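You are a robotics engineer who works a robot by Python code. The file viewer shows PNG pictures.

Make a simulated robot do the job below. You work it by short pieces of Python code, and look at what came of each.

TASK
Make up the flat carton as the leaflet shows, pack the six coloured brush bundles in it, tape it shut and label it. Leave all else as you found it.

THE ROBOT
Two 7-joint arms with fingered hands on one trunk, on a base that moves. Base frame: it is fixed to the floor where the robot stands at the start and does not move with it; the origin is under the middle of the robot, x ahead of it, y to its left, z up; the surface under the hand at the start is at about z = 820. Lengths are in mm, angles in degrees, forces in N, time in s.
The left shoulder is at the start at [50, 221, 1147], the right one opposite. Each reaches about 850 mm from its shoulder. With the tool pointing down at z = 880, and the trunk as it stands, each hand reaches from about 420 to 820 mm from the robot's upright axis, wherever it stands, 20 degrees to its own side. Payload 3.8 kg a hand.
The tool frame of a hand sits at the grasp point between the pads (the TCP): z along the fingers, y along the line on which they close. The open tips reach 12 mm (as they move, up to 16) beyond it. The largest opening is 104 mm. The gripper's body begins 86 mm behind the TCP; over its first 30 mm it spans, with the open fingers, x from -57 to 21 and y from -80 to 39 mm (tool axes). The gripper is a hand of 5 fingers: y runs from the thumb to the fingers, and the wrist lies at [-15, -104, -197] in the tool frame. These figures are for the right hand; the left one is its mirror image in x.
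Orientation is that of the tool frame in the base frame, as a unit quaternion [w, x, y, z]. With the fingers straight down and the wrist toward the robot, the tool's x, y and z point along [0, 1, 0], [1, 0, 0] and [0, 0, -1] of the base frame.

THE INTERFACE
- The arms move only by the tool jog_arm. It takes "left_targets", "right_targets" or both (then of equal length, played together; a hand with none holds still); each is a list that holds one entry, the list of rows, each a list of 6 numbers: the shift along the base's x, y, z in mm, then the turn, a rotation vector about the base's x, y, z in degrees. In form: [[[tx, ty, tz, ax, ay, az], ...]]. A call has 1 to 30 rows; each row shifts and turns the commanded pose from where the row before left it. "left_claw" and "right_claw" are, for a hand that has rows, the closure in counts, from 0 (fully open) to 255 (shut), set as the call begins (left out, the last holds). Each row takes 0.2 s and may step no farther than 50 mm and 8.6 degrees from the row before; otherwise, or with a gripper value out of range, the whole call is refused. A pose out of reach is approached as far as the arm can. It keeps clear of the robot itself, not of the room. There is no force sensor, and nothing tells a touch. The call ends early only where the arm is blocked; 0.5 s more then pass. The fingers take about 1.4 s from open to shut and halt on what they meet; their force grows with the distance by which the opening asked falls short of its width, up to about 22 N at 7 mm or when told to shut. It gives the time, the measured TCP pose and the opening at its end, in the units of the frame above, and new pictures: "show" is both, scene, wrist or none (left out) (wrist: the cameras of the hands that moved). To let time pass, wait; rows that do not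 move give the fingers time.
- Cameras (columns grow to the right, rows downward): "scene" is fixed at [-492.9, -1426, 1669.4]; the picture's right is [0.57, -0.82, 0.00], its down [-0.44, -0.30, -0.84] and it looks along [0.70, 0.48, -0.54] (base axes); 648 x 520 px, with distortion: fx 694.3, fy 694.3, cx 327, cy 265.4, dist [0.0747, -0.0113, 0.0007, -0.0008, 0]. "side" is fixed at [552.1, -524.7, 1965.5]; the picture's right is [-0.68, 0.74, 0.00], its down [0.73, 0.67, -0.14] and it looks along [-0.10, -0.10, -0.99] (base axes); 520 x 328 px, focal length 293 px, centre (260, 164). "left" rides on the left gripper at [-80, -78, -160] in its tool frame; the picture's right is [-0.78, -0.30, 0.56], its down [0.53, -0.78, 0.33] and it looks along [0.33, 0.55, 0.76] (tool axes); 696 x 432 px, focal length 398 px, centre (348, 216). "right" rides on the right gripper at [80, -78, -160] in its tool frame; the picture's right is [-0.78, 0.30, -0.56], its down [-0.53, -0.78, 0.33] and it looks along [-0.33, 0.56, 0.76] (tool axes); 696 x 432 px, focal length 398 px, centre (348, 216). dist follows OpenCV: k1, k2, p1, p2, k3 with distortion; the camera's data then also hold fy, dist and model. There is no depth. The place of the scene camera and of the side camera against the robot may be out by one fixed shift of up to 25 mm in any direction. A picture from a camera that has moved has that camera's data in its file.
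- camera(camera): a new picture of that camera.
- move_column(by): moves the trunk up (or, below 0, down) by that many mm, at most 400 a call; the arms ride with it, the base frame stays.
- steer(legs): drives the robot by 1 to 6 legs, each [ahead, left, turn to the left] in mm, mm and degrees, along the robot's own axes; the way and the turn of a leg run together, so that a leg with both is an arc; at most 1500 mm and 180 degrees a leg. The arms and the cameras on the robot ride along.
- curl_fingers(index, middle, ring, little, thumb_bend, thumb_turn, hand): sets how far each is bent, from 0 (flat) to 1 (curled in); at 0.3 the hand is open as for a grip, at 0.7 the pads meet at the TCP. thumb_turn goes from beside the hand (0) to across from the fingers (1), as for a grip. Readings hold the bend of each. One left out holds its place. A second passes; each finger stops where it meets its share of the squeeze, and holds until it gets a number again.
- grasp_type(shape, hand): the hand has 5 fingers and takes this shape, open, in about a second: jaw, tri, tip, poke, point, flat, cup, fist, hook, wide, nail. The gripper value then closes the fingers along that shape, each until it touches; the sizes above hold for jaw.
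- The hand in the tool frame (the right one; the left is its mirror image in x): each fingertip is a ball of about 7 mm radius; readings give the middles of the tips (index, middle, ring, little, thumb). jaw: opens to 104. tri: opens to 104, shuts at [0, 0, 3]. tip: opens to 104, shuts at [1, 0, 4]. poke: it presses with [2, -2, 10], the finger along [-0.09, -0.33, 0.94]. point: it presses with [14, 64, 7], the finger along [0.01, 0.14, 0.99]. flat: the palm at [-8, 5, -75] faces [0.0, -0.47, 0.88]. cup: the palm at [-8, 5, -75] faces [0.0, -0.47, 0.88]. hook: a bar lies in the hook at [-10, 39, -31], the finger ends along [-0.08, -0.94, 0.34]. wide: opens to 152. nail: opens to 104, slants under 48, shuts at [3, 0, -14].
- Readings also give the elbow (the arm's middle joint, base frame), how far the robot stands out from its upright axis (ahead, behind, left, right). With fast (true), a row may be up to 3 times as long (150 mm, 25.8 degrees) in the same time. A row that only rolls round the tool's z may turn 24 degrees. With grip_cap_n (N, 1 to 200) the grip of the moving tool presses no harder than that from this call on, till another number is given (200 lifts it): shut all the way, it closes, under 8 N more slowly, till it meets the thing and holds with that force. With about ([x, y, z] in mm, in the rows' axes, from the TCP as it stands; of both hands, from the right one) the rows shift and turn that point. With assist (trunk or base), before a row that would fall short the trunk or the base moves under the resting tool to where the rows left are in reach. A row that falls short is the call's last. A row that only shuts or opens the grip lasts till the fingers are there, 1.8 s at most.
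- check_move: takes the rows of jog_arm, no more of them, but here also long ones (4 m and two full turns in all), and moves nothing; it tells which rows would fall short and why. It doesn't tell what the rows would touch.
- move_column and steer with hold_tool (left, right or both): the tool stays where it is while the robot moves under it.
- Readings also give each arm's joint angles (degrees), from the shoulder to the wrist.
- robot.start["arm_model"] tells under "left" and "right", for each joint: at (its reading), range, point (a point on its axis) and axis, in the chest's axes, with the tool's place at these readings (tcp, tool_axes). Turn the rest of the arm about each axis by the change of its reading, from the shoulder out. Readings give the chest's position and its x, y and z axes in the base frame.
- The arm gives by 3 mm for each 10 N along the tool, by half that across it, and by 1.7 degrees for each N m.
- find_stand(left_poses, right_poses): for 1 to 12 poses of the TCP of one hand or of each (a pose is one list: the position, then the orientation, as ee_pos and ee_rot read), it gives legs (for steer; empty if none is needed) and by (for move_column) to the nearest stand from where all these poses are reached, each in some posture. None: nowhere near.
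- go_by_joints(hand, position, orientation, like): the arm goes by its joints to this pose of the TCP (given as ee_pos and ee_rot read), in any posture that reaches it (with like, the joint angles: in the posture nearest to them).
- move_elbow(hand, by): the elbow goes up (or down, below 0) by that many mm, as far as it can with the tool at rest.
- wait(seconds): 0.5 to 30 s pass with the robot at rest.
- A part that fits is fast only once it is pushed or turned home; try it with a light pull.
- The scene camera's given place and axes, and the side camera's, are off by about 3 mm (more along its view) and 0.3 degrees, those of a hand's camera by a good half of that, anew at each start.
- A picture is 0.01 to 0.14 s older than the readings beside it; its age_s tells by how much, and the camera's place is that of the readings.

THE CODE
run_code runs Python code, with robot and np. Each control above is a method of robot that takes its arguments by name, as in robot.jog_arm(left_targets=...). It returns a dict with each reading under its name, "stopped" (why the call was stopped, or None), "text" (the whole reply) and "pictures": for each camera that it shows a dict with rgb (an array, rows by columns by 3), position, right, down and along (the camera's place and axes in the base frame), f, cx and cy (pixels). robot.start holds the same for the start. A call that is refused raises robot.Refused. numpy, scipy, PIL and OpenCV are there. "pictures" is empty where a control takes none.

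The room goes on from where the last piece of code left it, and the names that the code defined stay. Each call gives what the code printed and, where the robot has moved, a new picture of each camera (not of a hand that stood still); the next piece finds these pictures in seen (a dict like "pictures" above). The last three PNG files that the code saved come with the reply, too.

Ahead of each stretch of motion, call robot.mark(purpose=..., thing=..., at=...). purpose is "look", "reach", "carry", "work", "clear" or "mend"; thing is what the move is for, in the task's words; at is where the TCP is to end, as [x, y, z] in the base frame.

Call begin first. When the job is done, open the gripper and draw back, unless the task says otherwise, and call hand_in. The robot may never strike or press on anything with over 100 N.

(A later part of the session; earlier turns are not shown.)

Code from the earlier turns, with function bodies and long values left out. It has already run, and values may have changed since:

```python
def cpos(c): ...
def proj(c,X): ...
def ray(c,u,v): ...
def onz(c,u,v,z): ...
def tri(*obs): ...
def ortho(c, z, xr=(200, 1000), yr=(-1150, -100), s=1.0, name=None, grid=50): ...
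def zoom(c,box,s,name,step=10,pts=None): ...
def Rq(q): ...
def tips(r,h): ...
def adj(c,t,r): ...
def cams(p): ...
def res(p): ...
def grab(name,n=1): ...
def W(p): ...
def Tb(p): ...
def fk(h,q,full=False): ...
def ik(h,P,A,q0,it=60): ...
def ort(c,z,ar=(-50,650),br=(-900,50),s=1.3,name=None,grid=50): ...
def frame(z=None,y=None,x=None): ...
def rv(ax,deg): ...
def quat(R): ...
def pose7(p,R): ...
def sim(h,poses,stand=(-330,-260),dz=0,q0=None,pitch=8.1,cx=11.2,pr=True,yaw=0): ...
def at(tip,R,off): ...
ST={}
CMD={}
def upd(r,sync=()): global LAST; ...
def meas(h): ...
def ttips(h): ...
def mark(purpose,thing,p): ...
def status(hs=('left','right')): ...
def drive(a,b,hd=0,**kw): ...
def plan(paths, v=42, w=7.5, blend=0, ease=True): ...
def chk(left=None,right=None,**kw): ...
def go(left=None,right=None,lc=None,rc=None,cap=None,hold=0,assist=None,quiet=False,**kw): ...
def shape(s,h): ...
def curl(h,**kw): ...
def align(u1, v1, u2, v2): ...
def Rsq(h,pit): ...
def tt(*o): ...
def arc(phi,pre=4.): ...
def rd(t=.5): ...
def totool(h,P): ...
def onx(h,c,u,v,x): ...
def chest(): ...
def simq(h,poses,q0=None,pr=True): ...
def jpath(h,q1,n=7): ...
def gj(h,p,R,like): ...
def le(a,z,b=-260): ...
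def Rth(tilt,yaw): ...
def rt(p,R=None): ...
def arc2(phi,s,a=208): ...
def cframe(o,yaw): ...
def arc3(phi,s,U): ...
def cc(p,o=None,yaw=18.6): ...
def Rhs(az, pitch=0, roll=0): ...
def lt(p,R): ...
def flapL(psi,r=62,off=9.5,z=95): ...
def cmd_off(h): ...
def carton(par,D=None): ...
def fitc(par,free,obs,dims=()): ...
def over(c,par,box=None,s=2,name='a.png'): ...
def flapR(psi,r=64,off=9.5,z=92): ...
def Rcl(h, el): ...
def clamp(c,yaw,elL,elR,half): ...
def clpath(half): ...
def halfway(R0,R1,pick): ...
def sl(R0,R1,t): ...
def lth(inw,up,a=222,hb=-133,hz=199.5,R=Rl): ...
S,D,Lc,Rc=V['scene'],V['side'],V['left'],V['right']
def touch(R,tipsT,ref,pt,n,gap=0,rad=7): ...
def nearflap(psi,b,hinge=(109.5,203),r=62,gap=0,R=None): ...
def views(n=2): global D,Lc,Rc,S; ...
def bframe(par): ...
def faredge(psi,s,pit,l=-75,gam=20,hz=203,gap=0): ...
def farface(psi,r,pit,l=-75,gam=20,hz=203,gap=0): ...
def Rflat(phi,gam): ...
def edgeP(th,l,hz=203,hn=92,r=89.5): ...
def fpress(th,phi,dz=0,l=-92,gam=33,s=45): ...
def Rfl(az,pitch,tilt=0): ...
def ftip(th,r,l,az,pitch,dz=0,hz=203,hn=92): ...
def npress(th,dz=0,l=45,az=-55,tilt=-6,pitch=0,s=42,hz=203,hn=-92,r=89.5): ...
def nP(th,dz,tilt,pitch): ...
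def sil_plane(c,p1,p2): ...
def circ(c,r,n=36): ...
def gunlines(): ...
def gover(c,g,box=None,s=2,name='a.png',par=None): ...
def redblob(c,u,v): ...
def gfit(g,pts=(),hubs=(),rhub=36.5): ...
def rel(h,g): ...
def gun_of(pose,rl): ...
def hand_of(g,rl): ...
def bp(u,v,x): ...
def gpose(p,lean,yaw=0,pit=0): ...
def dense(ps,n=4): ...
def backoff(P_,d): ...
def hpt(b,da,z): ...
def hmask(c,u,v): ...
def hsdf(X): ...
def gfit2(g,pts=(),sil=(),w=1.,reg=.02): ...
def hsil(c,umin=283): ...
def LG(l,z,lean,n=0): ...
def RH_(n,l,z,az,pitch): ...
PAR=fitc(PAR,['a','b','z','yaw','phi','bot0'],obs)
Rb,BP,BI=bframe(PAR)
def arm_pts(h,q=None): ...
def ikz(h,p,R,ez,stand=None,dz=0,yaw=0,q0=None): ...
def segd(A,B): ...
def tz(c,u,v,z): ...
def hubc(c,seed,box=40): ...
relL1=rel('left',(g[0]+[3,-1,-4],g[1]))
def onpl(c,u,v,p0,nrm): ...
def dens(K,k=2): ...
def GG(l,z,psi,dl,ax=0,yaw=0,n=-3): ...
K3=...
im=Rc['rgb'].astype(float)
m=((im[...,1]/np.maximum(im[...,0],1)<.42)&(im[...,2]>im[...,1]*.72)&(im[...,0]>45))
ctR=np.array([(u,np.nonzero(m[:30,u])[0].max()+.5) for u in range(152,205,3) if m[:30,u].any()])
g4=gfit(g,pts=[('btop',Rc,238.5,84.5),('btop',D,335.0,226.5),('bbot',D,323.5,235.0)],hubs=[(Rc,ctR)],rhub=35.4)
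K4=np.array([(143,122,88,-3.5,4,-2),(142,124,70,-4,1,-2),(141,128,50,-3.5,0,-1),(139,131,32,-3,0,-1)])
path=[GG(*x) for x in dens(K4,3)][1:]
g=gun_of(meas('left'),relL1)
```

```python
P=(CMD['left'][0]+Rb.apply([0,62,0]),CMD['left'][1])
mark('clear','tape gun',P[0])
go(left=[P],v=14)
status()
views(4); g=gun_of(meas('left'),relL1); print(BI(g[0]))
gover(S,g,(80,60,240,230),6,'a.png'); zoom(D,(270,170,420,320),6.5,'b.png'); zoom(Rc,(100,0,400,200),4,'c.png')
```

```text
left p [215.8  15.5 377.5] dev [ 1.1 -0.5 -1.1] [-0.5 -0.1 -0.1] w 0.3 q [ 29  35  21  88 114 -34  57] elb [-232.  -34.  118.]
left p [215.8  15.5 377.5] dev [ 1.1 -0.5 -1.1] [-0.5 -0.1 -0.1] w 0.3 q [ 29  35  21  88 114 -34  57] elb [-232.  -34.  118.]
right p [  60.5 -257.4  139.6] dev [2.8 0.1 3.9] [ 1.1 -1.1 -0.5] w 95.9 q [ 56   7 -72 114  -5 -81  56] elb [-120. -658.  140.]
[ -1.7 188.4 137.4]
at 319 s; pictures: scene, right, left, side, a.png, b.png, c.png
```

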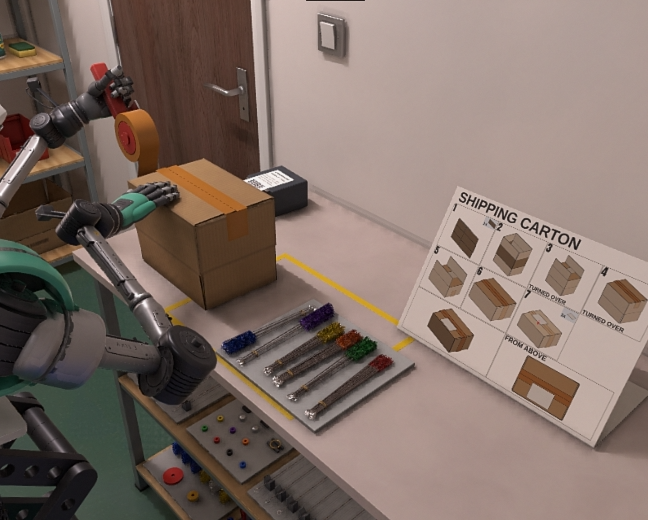

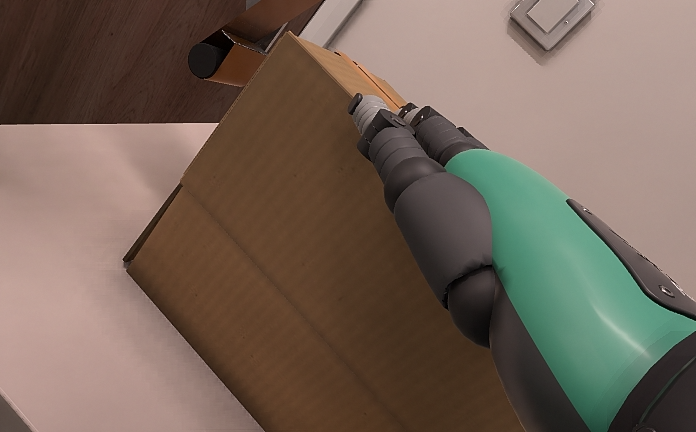

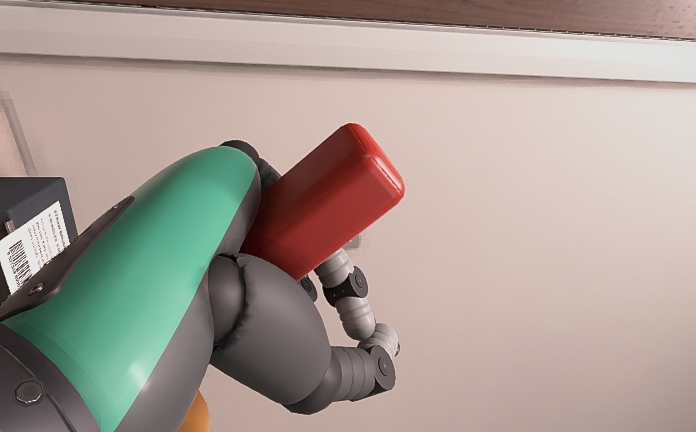

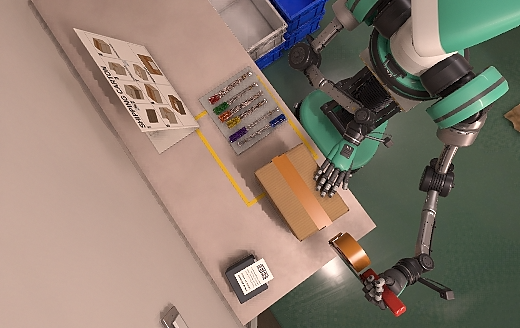

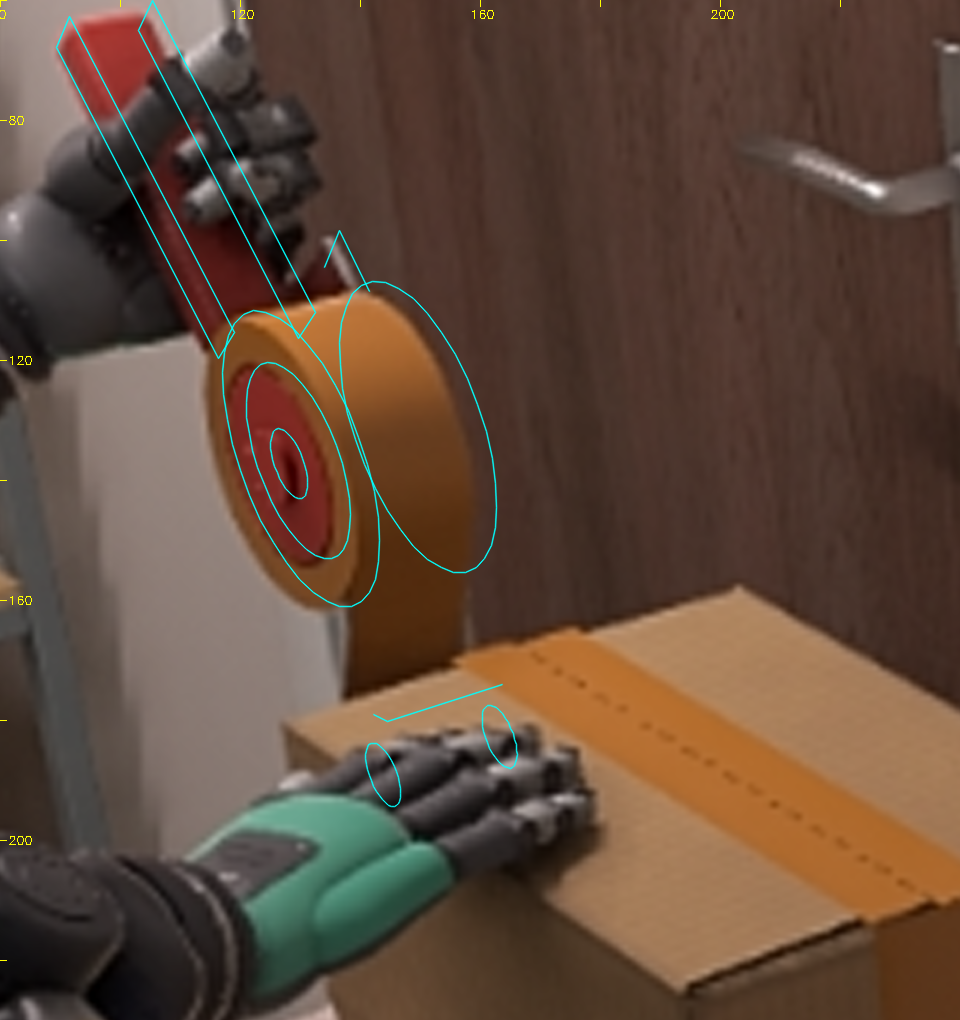

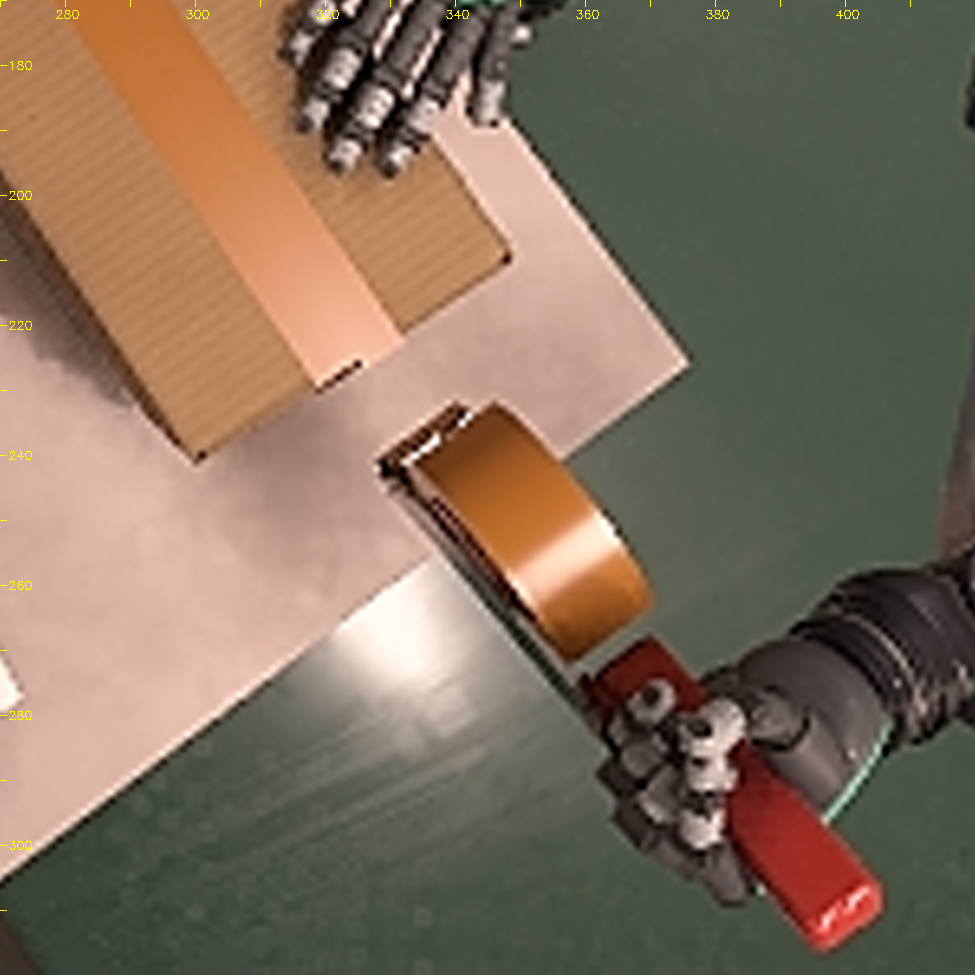

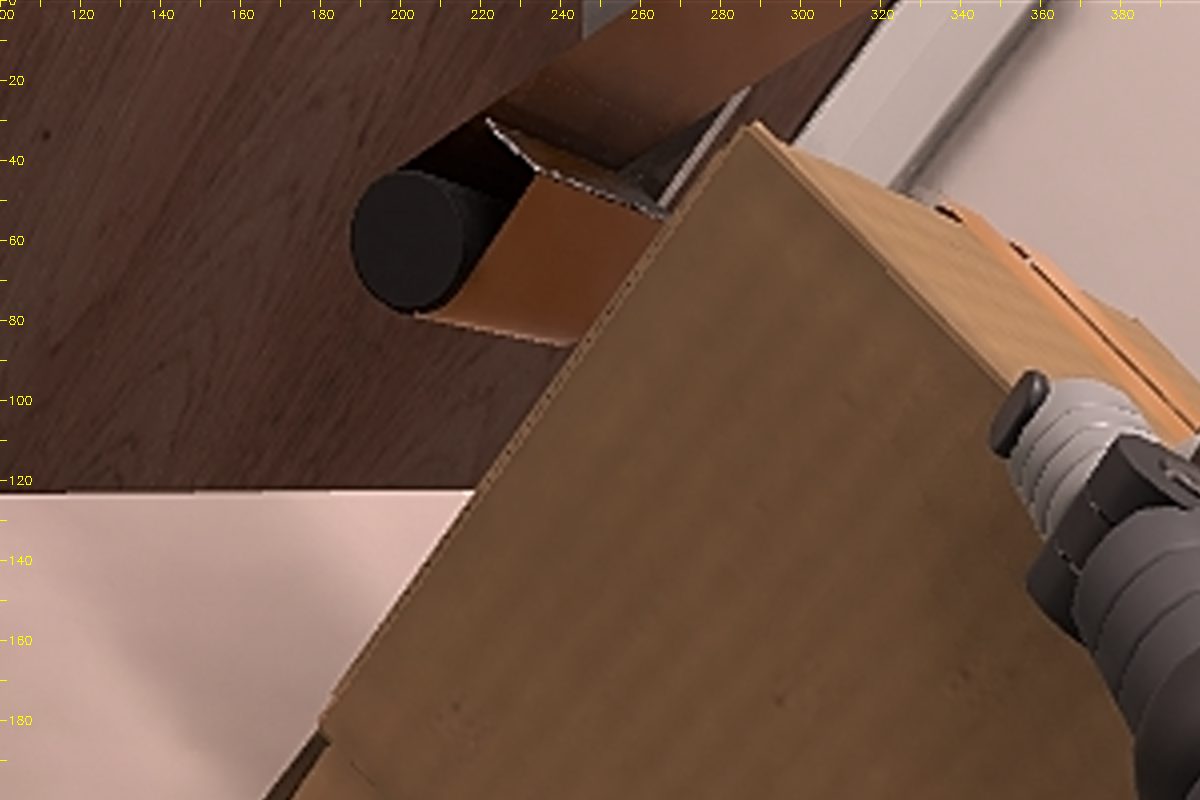

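```python
import linecache
ks=[k for k in linecache.cache if k.startswith('code')]
ks=sorted(ks,key=lambda k:int(k[4:])); print(len(ks),ks[:3],ks[-3:])
SRC={int(k[4:]):''.join(linecache.cache[k][2]) for k in ks}
for i,s in SRC.items():
    ms=[l.strip()[:110] for l in s.split('\n') if l.strip().startswith('mark(')]
    if ms: print(i,' | '.join(ms)[:200])
```

```text
160 ['code0', 'code1', 'code2'] ['code157', 'code158', 'code159']
8 mark('reach','flat carton',[238,-590,40])
10 mark('reach','flat carton',[238,-590,40])
12 mark('reach','flat carton',pr[0])
15 mark('reach','flat carton',tp('right',[238,-487,7.7],RR)[0])
17 mark('work','open the flat carton',PR[-1][0])
23 mark('mend','flat carton',PR[-1][0])
26 mark('reach','near top flap of the carton',pe[0])
27 mark('reach','far edge of the carton',ph[0])
29 mark('reach','far edge of the carton',pr2[0])
30 mark('work','near top flap of the carton',le(104,53)[0])
32 mark('work','near flaps of the carton',le(132,12)[0])
35 mark('reach','right fold of the carton',pt[0])
37 mark('work','open the carton',PR[-1][0])
38 mark('work','open the carton',PR[-1][0])
41 mark('work','open the carton',PR[-1][0])
42 mark('work','open the carton',PR[-1][0])
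44 mark('work','hold the carton square',PR[-1][0])
48 mark('reach','left short flap',PL[-1][0])
50 mark('work','hold the carton square',CMD['right'][0]+[0,0,-9]) | mark('reach','left short flap',PL[-1][0])
51 mark('work','left short flap',FOLD[-1][0])
56 mark('reach','right short flap',PL[-1][0]) | mark('work','right short flap',FOLD[-1][0])
57 mark('clear','right short flap',BACK[-1][0])
58 mark('clear','carton',pr[0])
61 mark('reach','carton',CL[0]['right'][0])
63 mark('reach','carton',CL[0]['right'][0])
64 mark('carry','carton',CL[-1]['right'][0])
66 mark('reach','short flaps',PL[-1][0])
68 mark('work','short flaps',PRESS[-1][0])
70 mark('reach','near long flap',pre[0]) | mark('work','near long flap',FN[-1][0])
74 mark('reach','far long flap',pre[0]) | mark('work','far long flap',FF[-1][0])
75 mark('work','far long flap',FF[-1][0])
81 mark('work','far long flap of the carton',fpress(4,20,-6,l=-100)[0])
86 mark('work','far long flap of the carton',Rpath[-1][0])
89 mark('work','near long flap of the carton',nP(90,1,0,12)[0])
95 mark('reach','tape gun',GP)
99 mark('reach','tape gun',GP)
100 mark('carry','tape gun',GP+[0,0,18])
102 mark('mend','tape gun',[485,-494,19])
103 mark('reach','tape gun',WP) | mark('carry','tape gun',WP+[0,0,25])
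105 mark('mend','tape gun',WP)
107 mark('carry','tape gun',WP+[-8,0,28])
112 mark('carry','tape gun',rHO[0])
114 mark('reach','tape gun handle',lHO[0])
116 mark('reach','tape gun handle',lHO[0])
119 mark('mend','tape gun handle',CMD['left'][0])
120 mark('clear','tape gun',CMD['right'][0])
125 mark('reach','bottom flaps of the carton',B_[0])
126 mark('work','bottom flaps of the carton',Rp2[-1][0])
127 mark('reach','right end wall of the carton with the tape gun',LG(-162,160,-10)[0])
128 mark('work','tape on the bottom seam',LG(-140,185,-10)[0])
130 mark('mend','tape on the bottom seam',LG(-125,157,-17,-3)[0])
131 mark('work','tape on the bottom seam',LG(-124,187,-17,-3)[0])
140 mark('mend','tape gun',LG(-160,160,-65,-3)[0])
144 mark('mend','tape gun',P2[0])
145 mark('work','tape',P3[0])
146 mark('work','tape',P4[0])
149 mark('work','tape',path[-1][0])
151 mark('work','tape',pathL[-1][0]) | mark('work','carton',pathR[-1][0])
153 mark('work','tape',path[-1][0])
155 mark('work','tape',path[-1][0])
157 mark('work','tape',path[-1][0])
158 mark('clear','tape gun',P[0])
at 319 s; pictures: none, as the robot has not moved
```

```python
views(4); g=gun_of(meas('left'),relL1)
ct=hubc(S,(126,138),30)
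g5=gfit2(g,pts=[('roller',Rc,202,60.3),('btop',Rc,234,42.3),('bbot',Rc,265.5,53.5),('broot',Rc,221.5,30),('plate',S,134.5,99.5),('hend',S,98,64),('hend',D,401,312),('btop',D,342,232.5)],sil=[(Lc,hsil(Lc))],w=.5)
print(BI(g5[0]),g5[0]-g[0],np.degrees((g5[1]*g[1].inv()).as_rotvec()))
gover(S,g5,(80,50,200,200),6,'a.png'); gover(Lc,g5,(150,80,500,400),3,'b.png')
relP=rel('left',g5)
PK=(np.array([312,-172,30.]),rv('z',190))
hp=hand_of(PK,relP); print('park hand',hp[0],'wrist',hp[0]+hp[1].apply([15,-104,-197]),'cam',hp[0]+hp[1].apply([-80,-78,-160]))
print('tips',(hp[0]+hp[1].apply(np.array(ST['left_fingertips']))).round())
st=(-330,-255)
sim('left',dense([hand_of(gpose([256,100,140],38),relP),(hp[0]+[0,30,120],hp[1]),hp,backoff(hp,100)],2),stand=st,q0=ST['left_joint angles']);
def flip(elL,elR,half=141,c0=(185,-277,150),c1=(140,-205,60)):
    c0=np.array(c0,float); c1=np.array(c1,float); o=[]
    for t,s,z in[(0,0,c0[2]),(0,.05,185),(30,.2,205),(60,.4,200),(90,.6,180),(120,.8,150),(150,.95,125),(175,1,90),(180,1,c1[2])]:
        c=c0+(c1-c0)*s; c[2]=z; o.append(clamp(c,0,elL-t,elR-t,half))
    return o
for h,q0 in(('left',[29,35,21,88,114,-34,57]),('right',[56,7,-72,114,-5,-81,56])):
    sim(h,[x[h] for x in flip(55,38)],stand=st,q0=q0)
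```

```text
rms 0.76
[-13.4 193.6 135.5] [-11.7   5.2  -1.8] [0.6 2.7 0. ]
park hand [354.8  86.1  -1.1] wrist [230.7  11.9 169. ] cam [231.7 114.9 147.6]
tips [[352.  84.  23.]
 [312.  63.  28.]
 [314.  44.  32.]
 [346.  46.  26.]
 [366.  87.  26.]]
l [321. 150. 253.] q [ 66  78 -65 111 164  43  50] err 60 24 elb [-200.  246.  291.] wr [ 95. 101. 265.]
l [355. 116. 119.] q [ 60 -17  35  79 139  84 -22] err 0 0 elb [ -40. -104.  172.] wr [231.  42. 290.]
l [355. 101.  59.] q [ 55 -18  35  77 141  78 -19] err 0 0 elb [ -58. -110.  150.] wr [231.  27. 230.]
l [355.  86.  -1.] q [ 50 -18  34  72 142  71 -15] err 0 0 elb [ -73. -109.  132.] wr [231.  12. 170.]
l [311.  73.  19.] q [ 39 -18  23  88 148  80 -13] err 0 0 elb [-111. -111.  100.] wr [187.  -2. 190.]
l [267.  59.  39.] q [ 31 -17  16 102 151  88 -12] err 0 0 elb [-143. -113.   79.] wr [143. -15. 210.]
l [ 180. -136.  153.] q [ 21   2  13  84 118 -78 -48] err 0 0 elb [-188.  -15.   49.] wr [133.  61.  59.]
l [ 178. -132.  188.] q [ 21   4  13  90 118 -75 -42] err 0 0 elb [-188.   -9.   49.] wr [130.  65.  94.]
l [ 173. -122.  210.] q [ 13  14   9 107 107 -58  -2] err 0 0 elb [-225.   41.   48.] wr [ 85.  76. 153.]
l [ 168. -107.  206.] q [ 10  29   7 115  96 -54  41] err 0 0 elb [-241.  109.   74.] wr [ 62.  90. 200.]
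l [161. -93. 185.] q [ 12  41   5 115  93 -63  74] err 0 0 elb [-233.  158.  109.] wr [ 67. 105. 233.]
l [154. -78. 153.] q [ 20  51  -5 108 100 -74  96] err 0 0 elb [-212.  190.  150.] wr [ 97. 119. 241.]
l [148. -68. 124.] q [ 37  58 -27  95 114 -83 112] err 0 0 elb [-176.  208.  197.] wr [142. 130. 230.]
l [145. -64.  87.] q [ 52  56 -47  80 124 -93 121] err 0 0 elb [-138.  195.  209.] wr [185. 133. 185.]
l [145. -64.  57.] q [ 52  52 -50  74 124 -95 121] err 0 0 elb [-129.  184.  200.] wr [193. 133. 151.]
r [ 181. -418.  155.] q [ 39  61 -55  90  22  53 101] err 0 0 elb [-181. -720.  196.] wr [ 108. -615.   79.]
r [ 179. -414.  190.] q [ 40  64 -54  96  24  49 102] err 0 0 elb [-186. -729.  211.] wr [ 106. -612.  114.]
r [ 175. -404.  211.] q [ 60  77 -73 111  31  28 126] err 0 0 elb [-201. -754.  277.] wr [  74. -601.  182.]
r [ 169. -389.  206.] q [ 126   76 -137  117   20   17  169] err 0 0 elb [-191. -755.  349.] wr [  67. -586.  231.]
r [ 163. -375.  184.] q [ 170   70 -147  134   14   14  172] err 258 65 elb [-221. -745.  427.] wr [   4. -504.  420.]
r [ 155. -360.  151.] q [ 164   47 -147  128   34   36  172] err 289 80 elb [-170. -678.  509.] wr [  36. -445.  403.]
r [ 148. -350.  123.] q [ 149   32 -147  116   41   61  172] err 294 97 elb [ -99. -618.  510.] wr [  96. -414.  339.]
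r [ 144. -346.   86.] q [ 135   26 -147  106   47   77  172] err 292 110 elb [ -49. -591.  468.] wr [ 131. -406.  264.]
r [ 144. -346.   55.] q [ 129   25 -147  102   48   78  172] err 290 111 elb [ -35. -586.  446.] wr [ 141. -407.  232.]
at 319 s; pictures: a.png, b.png
```

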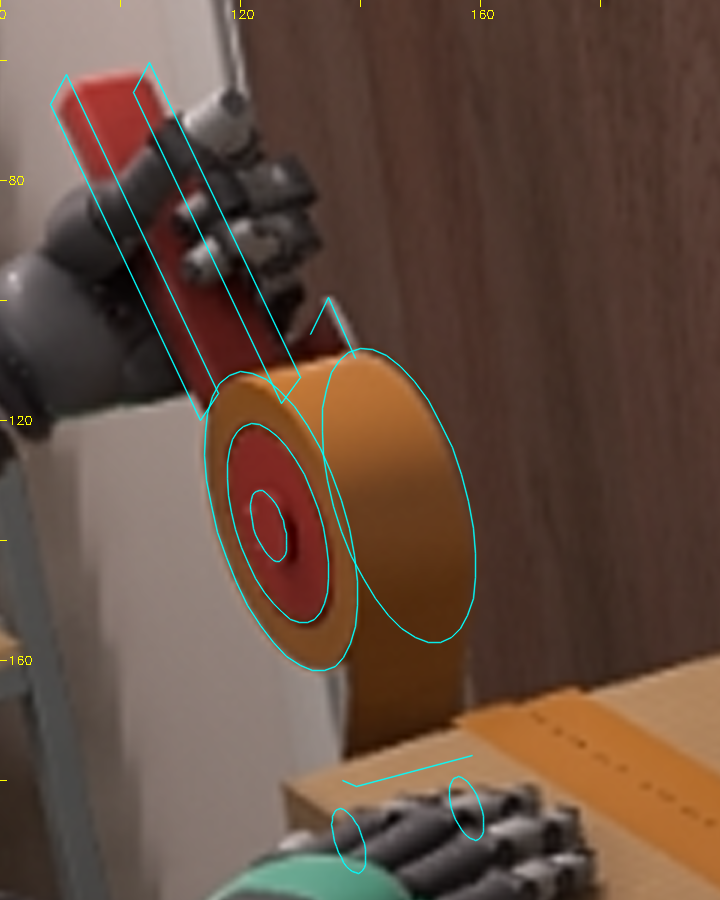

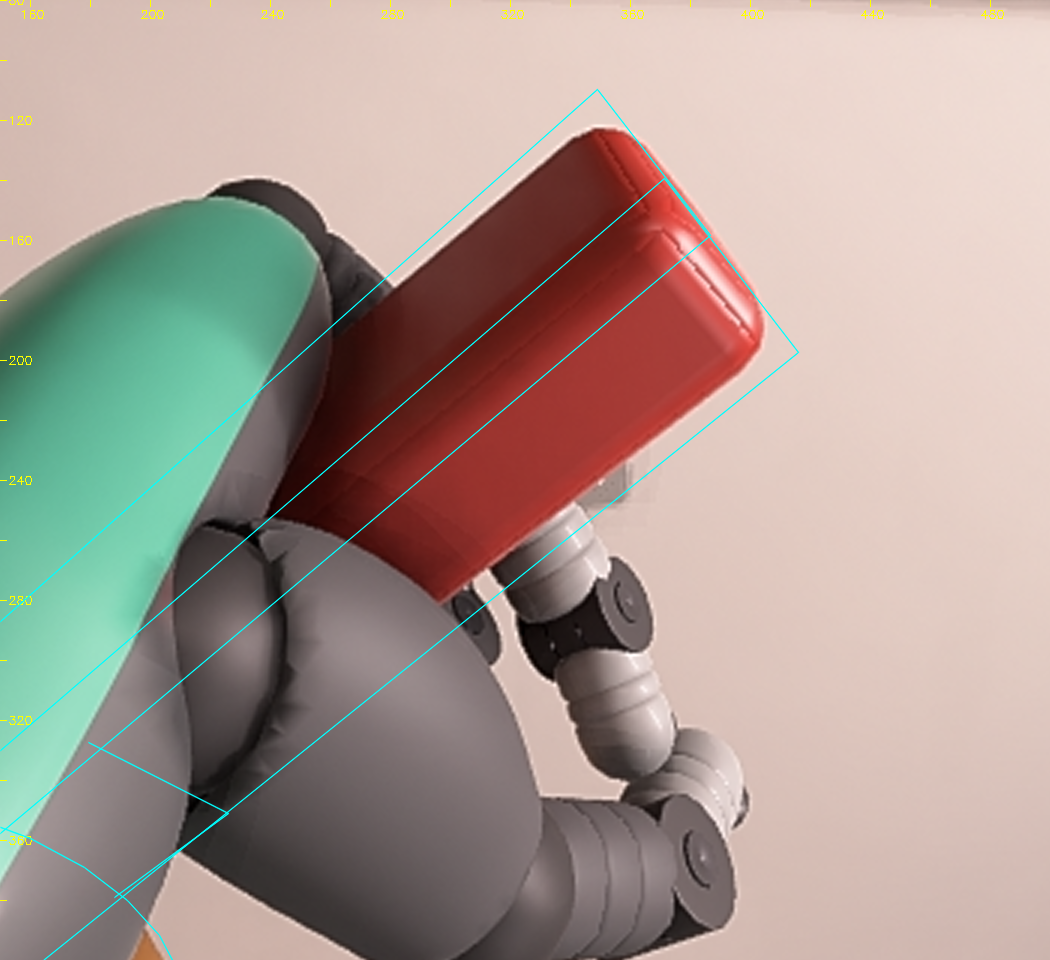

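```python
st=(-330,-290); dS=np.array([st[0]+398.5,st[1]+427.7,0])
PK=(np.array([312,-174,30.]),rv('z',182)); hp=hand_of(PK,relP)
FL=flip(55,38)
pre=clamp([185,-277,150],0,55,38,185)
r0=(CMD['right'][0]+dS+[0,0,45],CMD['right'][1])
print(np.degrees((pre['right'][1]*r0[1].inv()).as_rotvec()))
Rm=rv('z',-15)*Rcl('right',-25)
PR=[r0,(np.array([120,-400,240.]),sl(r0[1],Rm,.6)),(np.array([160,-480,200.]),Rm),pre['right']]
qs=sim('right',dense(PR,3)+[x['right'] for x in FL],stand=st,q0=ST['right_joint angles'])
l0=(CMD['left'][0]+dS,CMD['left'][1])
h1=hand_of((PK[0]+[0,110,70],rv('b',-15)*PK[1]),relP); h2=hand_of((PK[0]+[0,25,24],PK[1]),relP)
PL=[l0,h1,h2,hp]
sim('left',dense(PL,3),stand=st,q0=ST['left_joint angles'])
for q in dense(PL,3):
    g_=gun_of(q,relP); print('roller',g_[0].round(),'roll',(g_[0]+g_[1].apply([-56,-106,0])).round())
```

```text
[75.1 10.6 27.7]
r [ 124. -213.  200.] q [ 53  23 -54 131  14 -81  65] err 0 0 elb [ -69. -602.  144.] wr [ -26. -328.  321.]
r [ 122. -307.  220.] q [ 39  40 -32 140  33 -70  74] err 0 0 elb [-139. -689.  141.] wr [ -19. -444.  326.]
r [ 120. -400.  240.] q [ 15  56  -1 141  59 -53  79] err 0 0 elb [-230. -754.  169.] wr [ -18. -555.  324.]
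r [ 133. -427.  227.] q [  5  54   6 137  67 -47  79] err 0 0 elb [-259. -748.  155.] wr [  -6. -589.  293.]
r [ 147. -453.  213.] q [  0  49  10 132  75 -44  79] err 0 0 elb [-278. -736.  138.] wr [   4. -619.  262.]
r [ 160. -480.  200.] q [ -3  45  13 126  83 -43  80] err 0 0 elb [-290. -721.  122.] wr [  11. -644.  231.]
r [ 167. -474.  185.] q [  1  28  12 118  95 -45  38] err 0 0 elb [-284. -651.   69.] wr [  29. -649.  171.]
r [ 174. -468.  170.] q [  8  15  14 105 108 -57   1] err 0 0 elb [-252. -591.   46.] wr [  62. -655.  119.]
r [ 181. -462.  155.] q [ 17  10  16  89 116 -72 -28] err 0 0 elb [-206. -567.   48.] wr [ 108. -659.   79.]
r [ 181. -418.  155.] q [ 16   6  12  93 113 -68 -28] err 0 0 elb [-212. -547.   44.] wr [ 108. -615.   79.]
r [ 179. -414.  190.] q [ 16   7  11  98 112 -65 -22] err 0 0 elb [-210. -552.   45.] wr [ 106. -612.  114.]
r [ 175. -404.  211.] q [ 12  20   4 113  95 -52  25] err 0 0 elb [-230. -613.   56.] wr [  74. -601.  182.]
r [ 169. -389.  206.] q [ 16  31  -1 119  82 -56  70] err 0 0 elb [-218. -662.   83.] wr [  67. -587.  231.]
r [ 163. -375.  184.] q [ 25  39 -10 116  83 -68 101] err 0 0 elb [-186. -691.  115.] wr [  87. -572.  257.]
r [ 155. -360.  151.] q [ 39  47 -28 108  97 -73 121] err 0 0 elb [-149. -715.  161.] wr [ 126. -558.  252.]
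r [ 148. -350.  123.] q [ 54  47 -48  94 116 -79 134] err 0 0 elb [-111. -711.  193.] wr [ 173. -547.  225.]
r [ 144. -346.   86.] q [ 59  41 -58  79 127 -88 142] err 0 0 elb [ -86. -684.  190.] wr [ 210. -543.  168.]
r [ 144. -346.   55.] q [ 58  38 -59  73 128 -90 141] err 0 0 elb [ -82. -672.  181.] wr [ 217. -543.  131.]
l [321. 164. 283.] q [ 44  80 -45  95 129  16  97] err 0 0 elb [-220.  215.  281.] wr [103. 174. 233.]
l [358. 175. 186.] q [ 132   64 -147   92  164   26   96] err 75 15 elb [-146.  186.  387.] wr [148. 123. 252.]
l [396. 186.  90.] q [ 132   48 -147   93  164   32   91] err 262 59 elb [-93. 137. 421.] wr [179.  29. 269.]
l [394. 157.  68.] q [ 127   45 -147   94  164   35   86] err 247 65 elb [-77. 126. 411.] wr [173.   5. 234.]
l [392. 129.  45.] q [ 123   42 -147   94  164   38   82] err 233 71 elb [-62. 114. 400.] wr [166. -16. 200.]
l [390. 101.  23.] q [ 79  52 -86  93 164  65  49] err 219 66 elb [-86. 142. 262.] wr [172. -52. 196.]
l [390.  92.  15.] q [ 64 -16  54  61 137  64 -33] err 0 0 elb [ -30. -125.  182.] wr [257.  36. 186.]
l [390.  84.   7.] q [ 68 -19  62  61 130  60 -35] err 0 0 elb [ -27. -139.  195.] wr [257.  28. 178.]
l [390.  76.  -1.] q [ 67 -20  62  60 130  59 -34] err 0 0 elb [ -29. -142.  193.] wr [257.  19. 170.]
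roller [219.   3. 101.] roll [259.  60. 198.]
roller [242. -44.  97.] roll [298.  44. 156.]
roller [312. -64. 100.] roll [362.  44. 114.]
roller [311. -92.  85.] roll [363.  16.  94.]
roller [ 311. -121.   69.] roll [363. -13.  74.]
roller [ 312. -149.   54.] roll [364. -41.  54.]
roller [ 312. -157.   46.] roll [364. -49.  46.]
roller [ 312. -166.   38.] roll [364. -58.  38.]
roller [ 312. -174.   30.] roll [364. -66.  30.]
at 319 s; pictures: none, as the robot has not moved
```

```python
pre=clamp([185,-277,172],0,42,35,180)
r0=(CMD['right'][0]+[0,-5,32],CMD['right'][1])
Rm=rv('z',-15)*Rcl('right',-25)
PR=[r0,(np.array([85,-400,225.]),sl(r0[1],Rm,.55)),(np.array([150,-478,205.]),Rm),pre['right']]
FTR=np.array(ST['right_fingertips'])
rows,poses=plan({'right':PR},blend=1)
for p,R in poses['right'][::2]: print((p+R.apply(FTR[[1,3,4]])).round().tolist(),(p+R.apply([0,5,-75])).round())
chk(right=PR,blend=1)
```

```text
[[137.0, -232.0, 223.0], [126.0, -286.0, 225.0], [65.0, -210.0, 223.0]] [  29. -272.  223.]
[[150.0, -279.0, 243.0], [136.0, -332.0, 237.0], [80.0, -254.0, 254.0]] [  41. -314.  248.]
[[164.0, -331.0, 247.0], [145.0, -381.0, 231.0], [98.0, -306.0, 272.0]] [  53. -361.  258.]
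[[176.0, -381.0, 246.0], [151.0, -425.0, 223.0], [115.0, -359.0, 284.0]] [  65. -407.  265.]
[[185.0, -427.0, 241.0], [155.0, -464.0, 212.0], [130.0, -410.0, 290.0]] [  75. -450.  267.]
[[200.0, -462.0, 220.0], [164.0, -490.0, 188.0], [152.0, -453.0, 278.0]] [  92. -485.  254.]
[[215.0, -489.0, 192.0], [173.0, -508.0, 160.0], [175.0, -491.0, 256.0]] [ 110. -514.  234.]
[[227.0, -511.0, 165.0], [181.0, -520.0, 135.0], [195.0, -525.0, 231.0]] [ 127. -539.  214.]
[[243.0, -517.0, 158.0], [199.0, -523.0, 126.0], [208.0, -538.0, 221.0]] [ 141. -550.  199.]
[[261.0, -508.0, 176.0], [226.0, -517.0, 134.0], [212.0, -529.0, 230.0]] [ 153. -545.  193.]
[[272.0, -497.0, 196.0], [249.0, -510.0, 147.0], [213.0, -520.0, 237.0]] [ 165. -541.  187.]
[[276.0, -486.0, 215.0], [266.0, -501.0, 163.0], [210.0, -511.0, 242.0]] [ 177. -536.  182.]
[[275.0, -477.0, 229.0], [275.0, -494.0, 176.0], [206.0, -504.0, 243.0]] [ 186. -532.  180.]
25 rows: every row is in reach
right fingertips at the last pose, as now bent (base frame): [[463.0, -662.0, 1060.0], [485.0, -662.0, 1047.0], [490.0, -667.0, 1024.0], [482.0, -678.0, 993.0], [412.0, -673.0, 1061.0]]
at 319 s; pictures: scene, side
```

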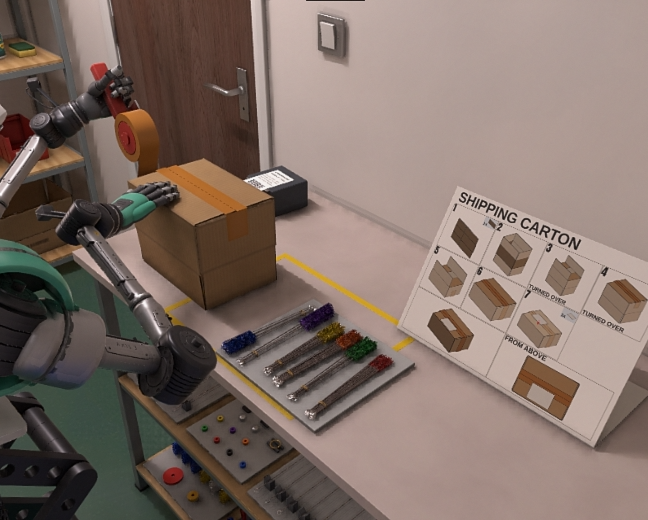

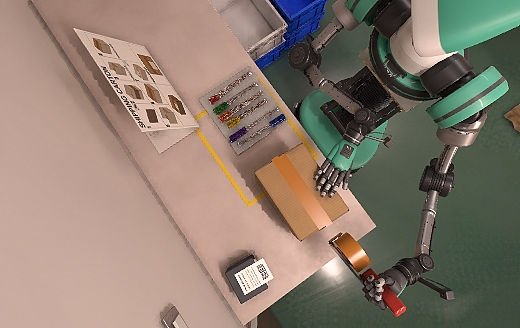

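```python
PR[1]=(PR[1][0]+[0,0,10],PR[1][1])
mark('reach','carton',pre['right'][0])
go(right=PR,blend=1)
drive(-320,-240,0,hold_tool='right')
shape('jaw','right')
status()
hp=hand_of(PK,relP)
h1=hand_of((PK[0]+[0,130,70],rv('b',-15)*PK[1]),relP); h2=hand_of((PK[0]+[0,45,32],PK[1]),relP)
chk(left=[h1,h2,hp],blend=1)
print(gun_of(CMD['left'],relP)[0])
```

```text
right p [ 182.7 -454.7  173.7] dev [ 1.1  2.3 -3.2] [0.2 0.1 0.3] w 0.1 q [ 28  10 -10  83 120 -48 -32] elb [-217. -696.   67.]
stand [-314.1 -244. ] 0.10000000000000142
right jaw [0.29, 0.29, 0.28, 0.22, 0.32, 0.9] [[6.0, 60.6, 1.9], [-10.1, 60.3, 4.0], [-27.5, 62.9, -1.8], [-44.3, 62.0, -23.2], [9.1, -49.6, 4.2]]
left p [293.2 203.6 377.3] dev [-0.3 -0.4  0.3] [0. 0. 0.] w 0.3 q [ 29  35  21  88 113 -34  56] elb [-157.  156.  120.]
right p [ 183.4 -454.4  173.2] dev [-0.3 -0.2  0. ] [ 0.  -0.1  0.1] w 97.2 q [ 13  25  10  92 132 -65 -26] elb [-214. -590.   68.]
17 rows: every row is in reach
left fingertips at the last pose, as now bent (base frame): [[708.0, -148.0, 844.0], [662.0, -154.0, 848.0], [659.0, -171.0, 853.0], [690.0, -181.0, 847.0], [722.0, -150.0, 846.0]]
[248.7 111.2 134.5]
at 331 s; pictures: scene, right, left, side
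```

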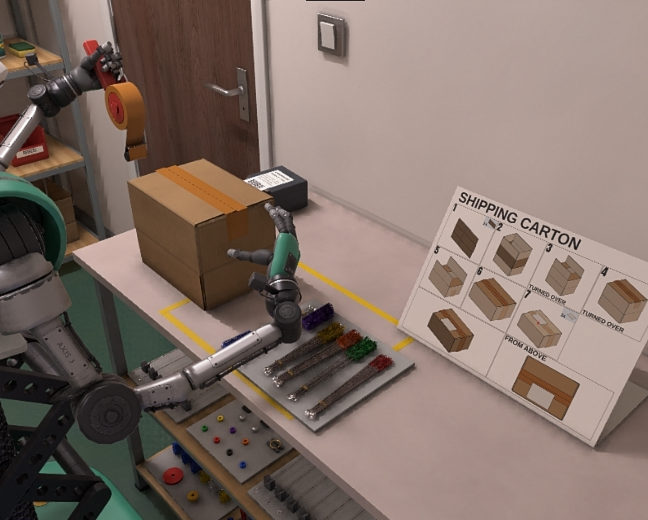

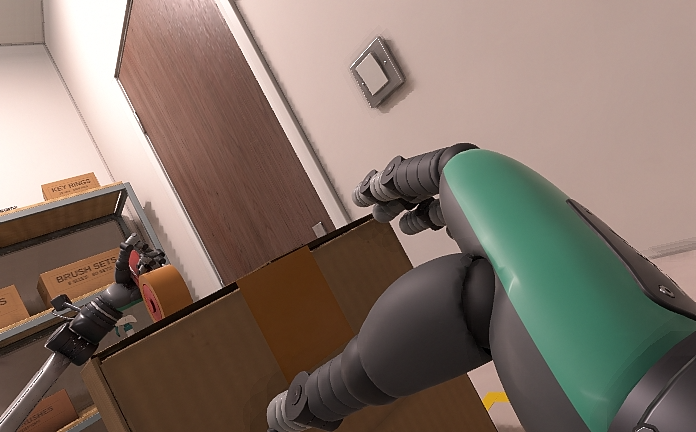

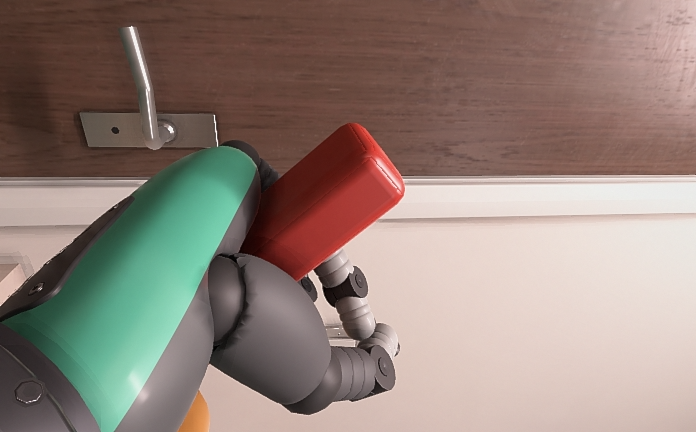

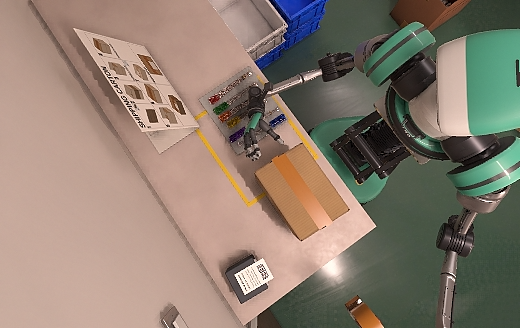

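```python
mark('carry','tape gun',hp[0])
go(left=[h1,h2],blend=1,v=38,w=7)
views(4); g=gun_of(meas('left'),relP); print(g[0])
gover(D,g,(230,215,380,328),7.5,'a.png'); gover(Lc,g,None,1.6,'b.png'); gover(S,g,(60,100,320,260),4,'c.png')
```

```text
left p [389.  121.1  33.2] dev [-1.3  0.4  2.3] [ 0.1 -0.1 -0.1] w 4.4 q [ 47   5   8  70  -8 -80 171] elb [-62.  10. 124.]
[ 310.1 -128.4   64. ]
at 339 s; pictures: scene, left, side, a.png, b.png, c.png
```

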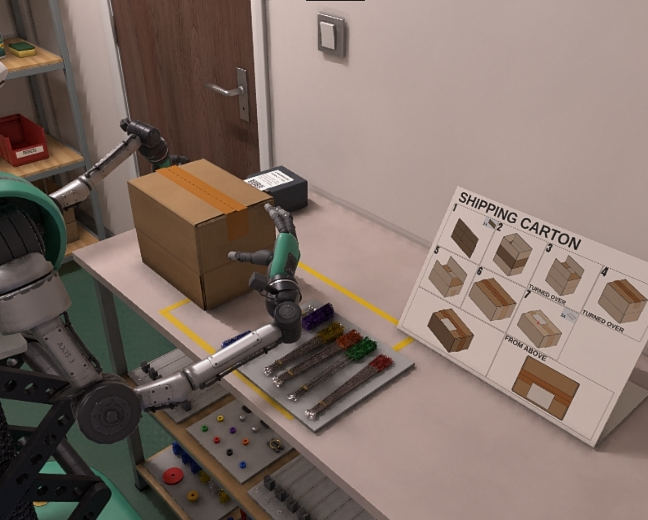

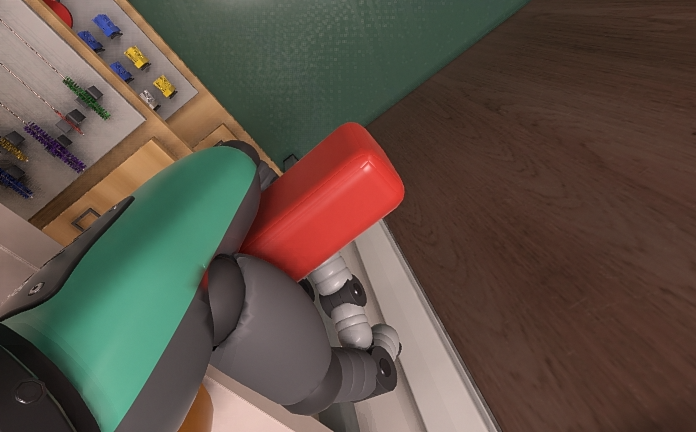

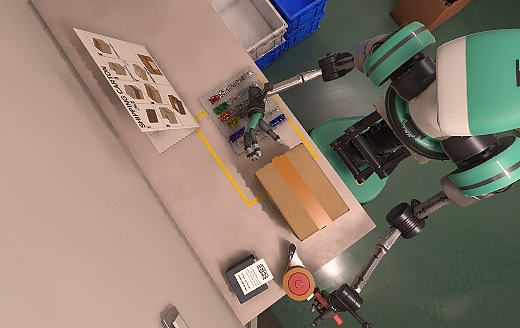

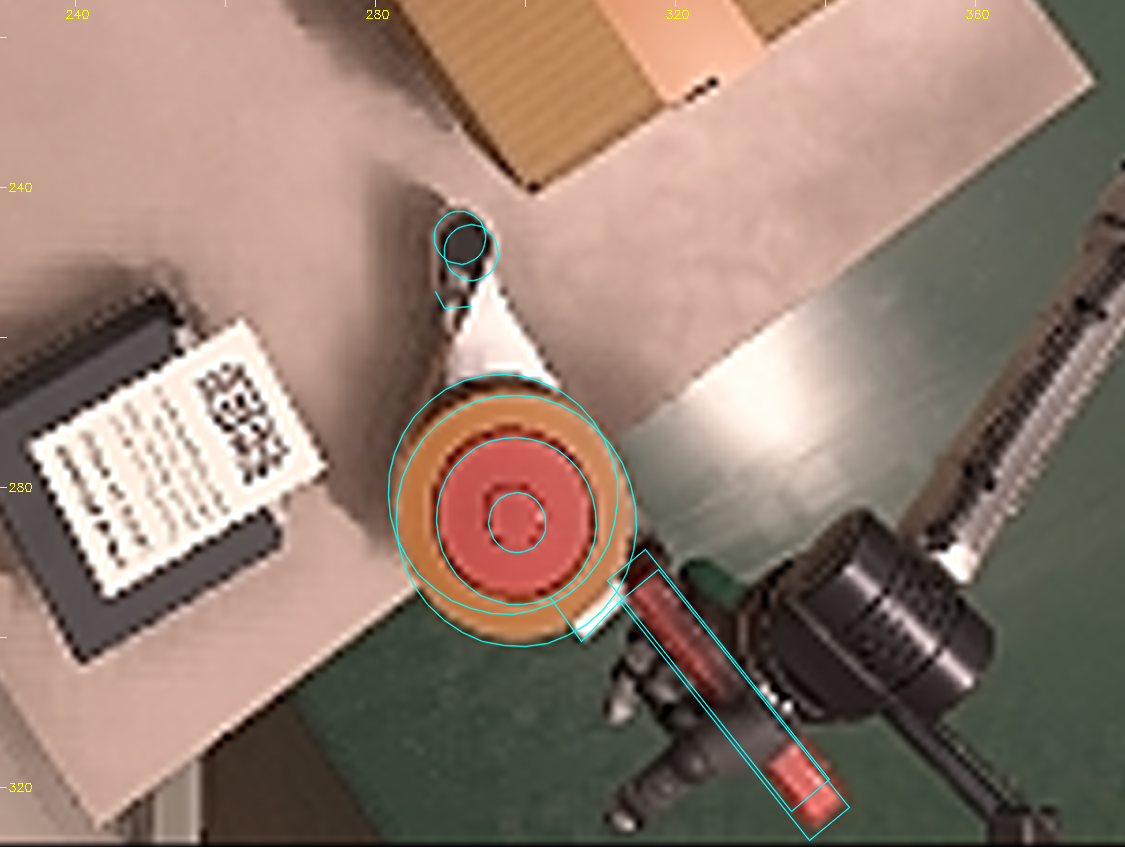

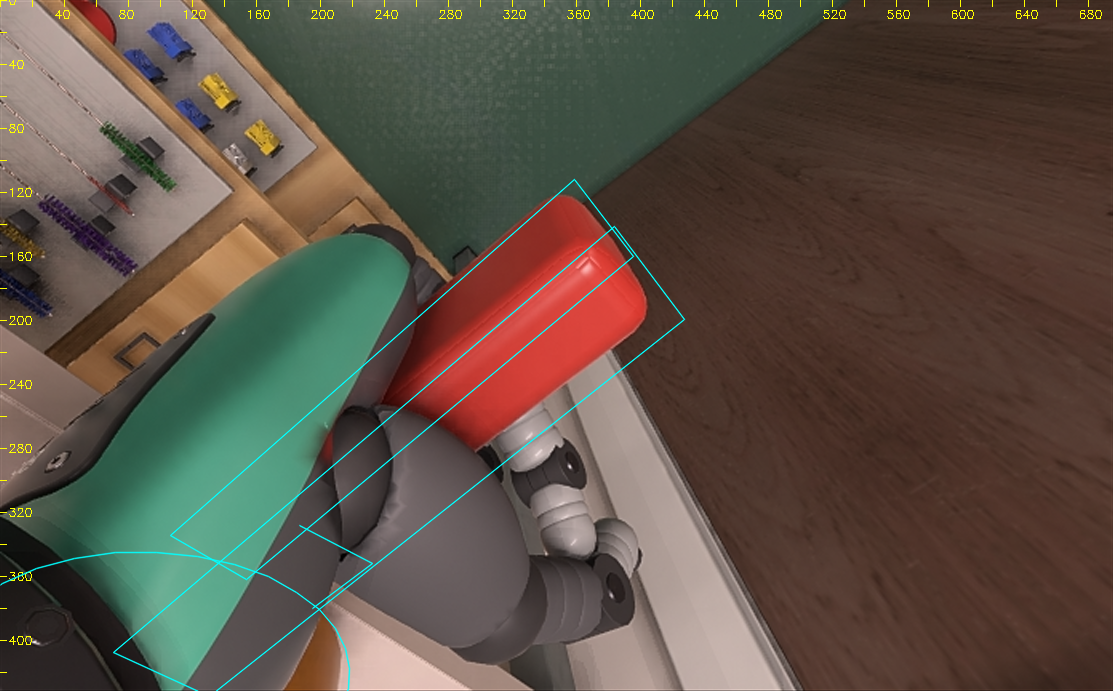

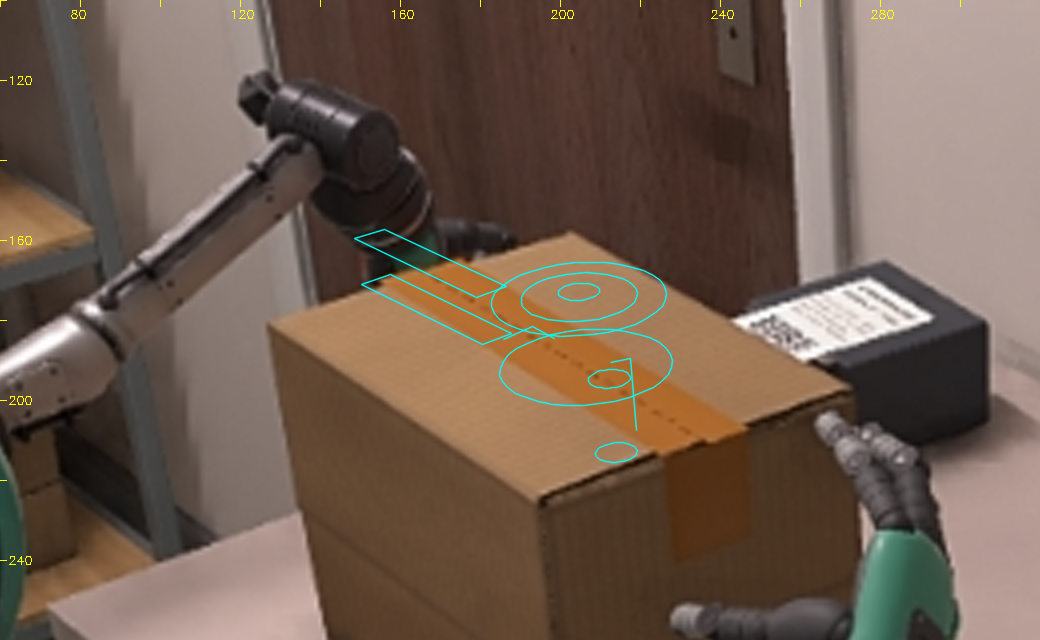

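```python
for z in(0,30,64,100): print(z,tz(D,321.5,290,z).round(),tz(D,313,301,z).round())
print('edge',tz(D,314,271.5,0),tz(D,345,248,0),tz(D,280,297.5,0))
p,R=meas('left'); print((p+R.apply(np.array(ST['left_fingertips']))).round())
print('edge L',tz(Lc,212,367,0),tz(Lc,330,430,0),tz(Lc,10,207,0),tz(Lc,55,240,0))
zoom(D,(295,270,350,328),16,'a.png');
```

```text
0 [310.  69.   0.] [358.  82.   0.]
30 [310.  59.  30.] [357.  71.  30.]
64 [310.  47.  64.] [356.  60.  64.]
100 [310.  35. 100.] [355.  47. 100.]
edge [293.2  -0.1   0. ] [146.5  -1.5   0. ] [451.1   2.1   0. ]
[[382. 119.  65.]
 [343. 102.  61.]
 [342.  86.  66.]
 [376.  84.  59.]
 [399. 121.  60.]]
edge L [399.6   9.9   0. ] [505.9  20.8   0. ] [266.1  21.1   0. ] [288.3  20.3   0. ]
at 339 s; pictures: a.png
```

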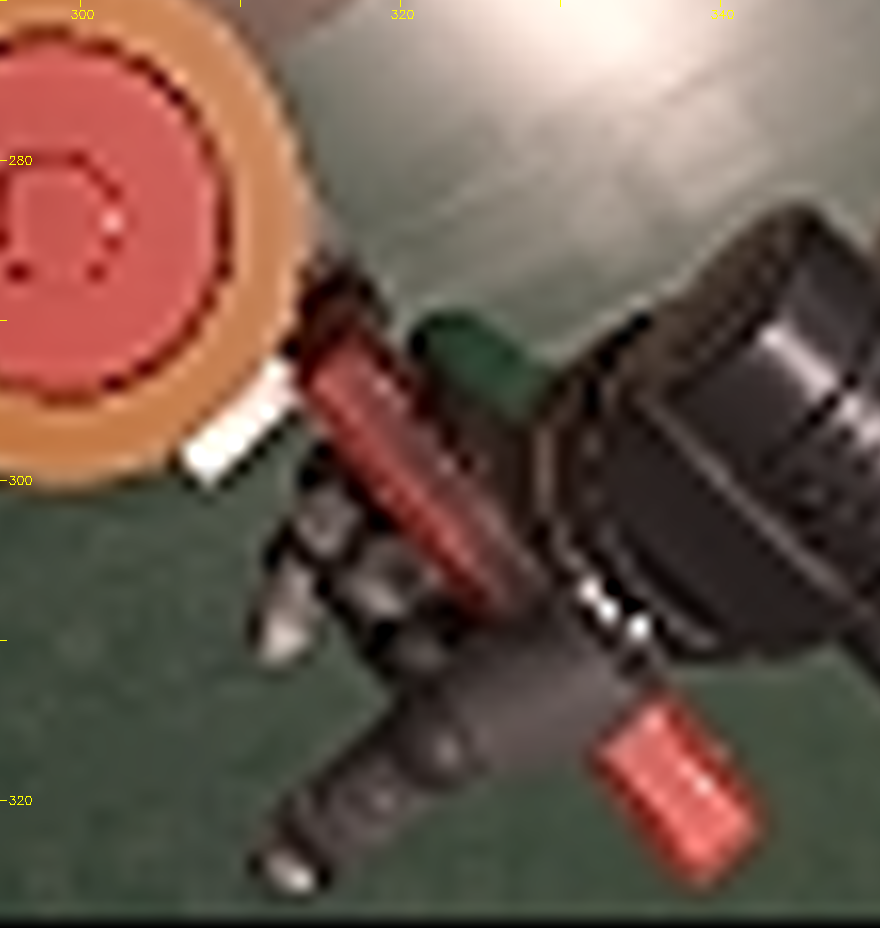

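```python
go(left=[(hp[0]+[1,3,20],hp[1]),(hp[0]+[1,0,-2],hp[1])],v=14,blend=.6)
views(4); g=gun_of(meas('left'),relP); print(g[0],ST['left_bend'])
gover(D,g,(230,215,380,328),7.5,'a.png'); gover(Lc,g,None,1.6,'b.png')
```

```text
left p [389.   74.4  -1.4] dev [-2.3 -1.3  1.7] [-1.1  0.2 -0.2] w 6.3 q [ 46  -3  11  68 -14 -76 172] elb [-64. -24. 111.]
[ 310.1 -174.4   34.8] [0.85, 0.99, 0.98, 0.83, 0.5, 1.0]
at 346 s; pictures: scene, left, side, a.png, b.png
```

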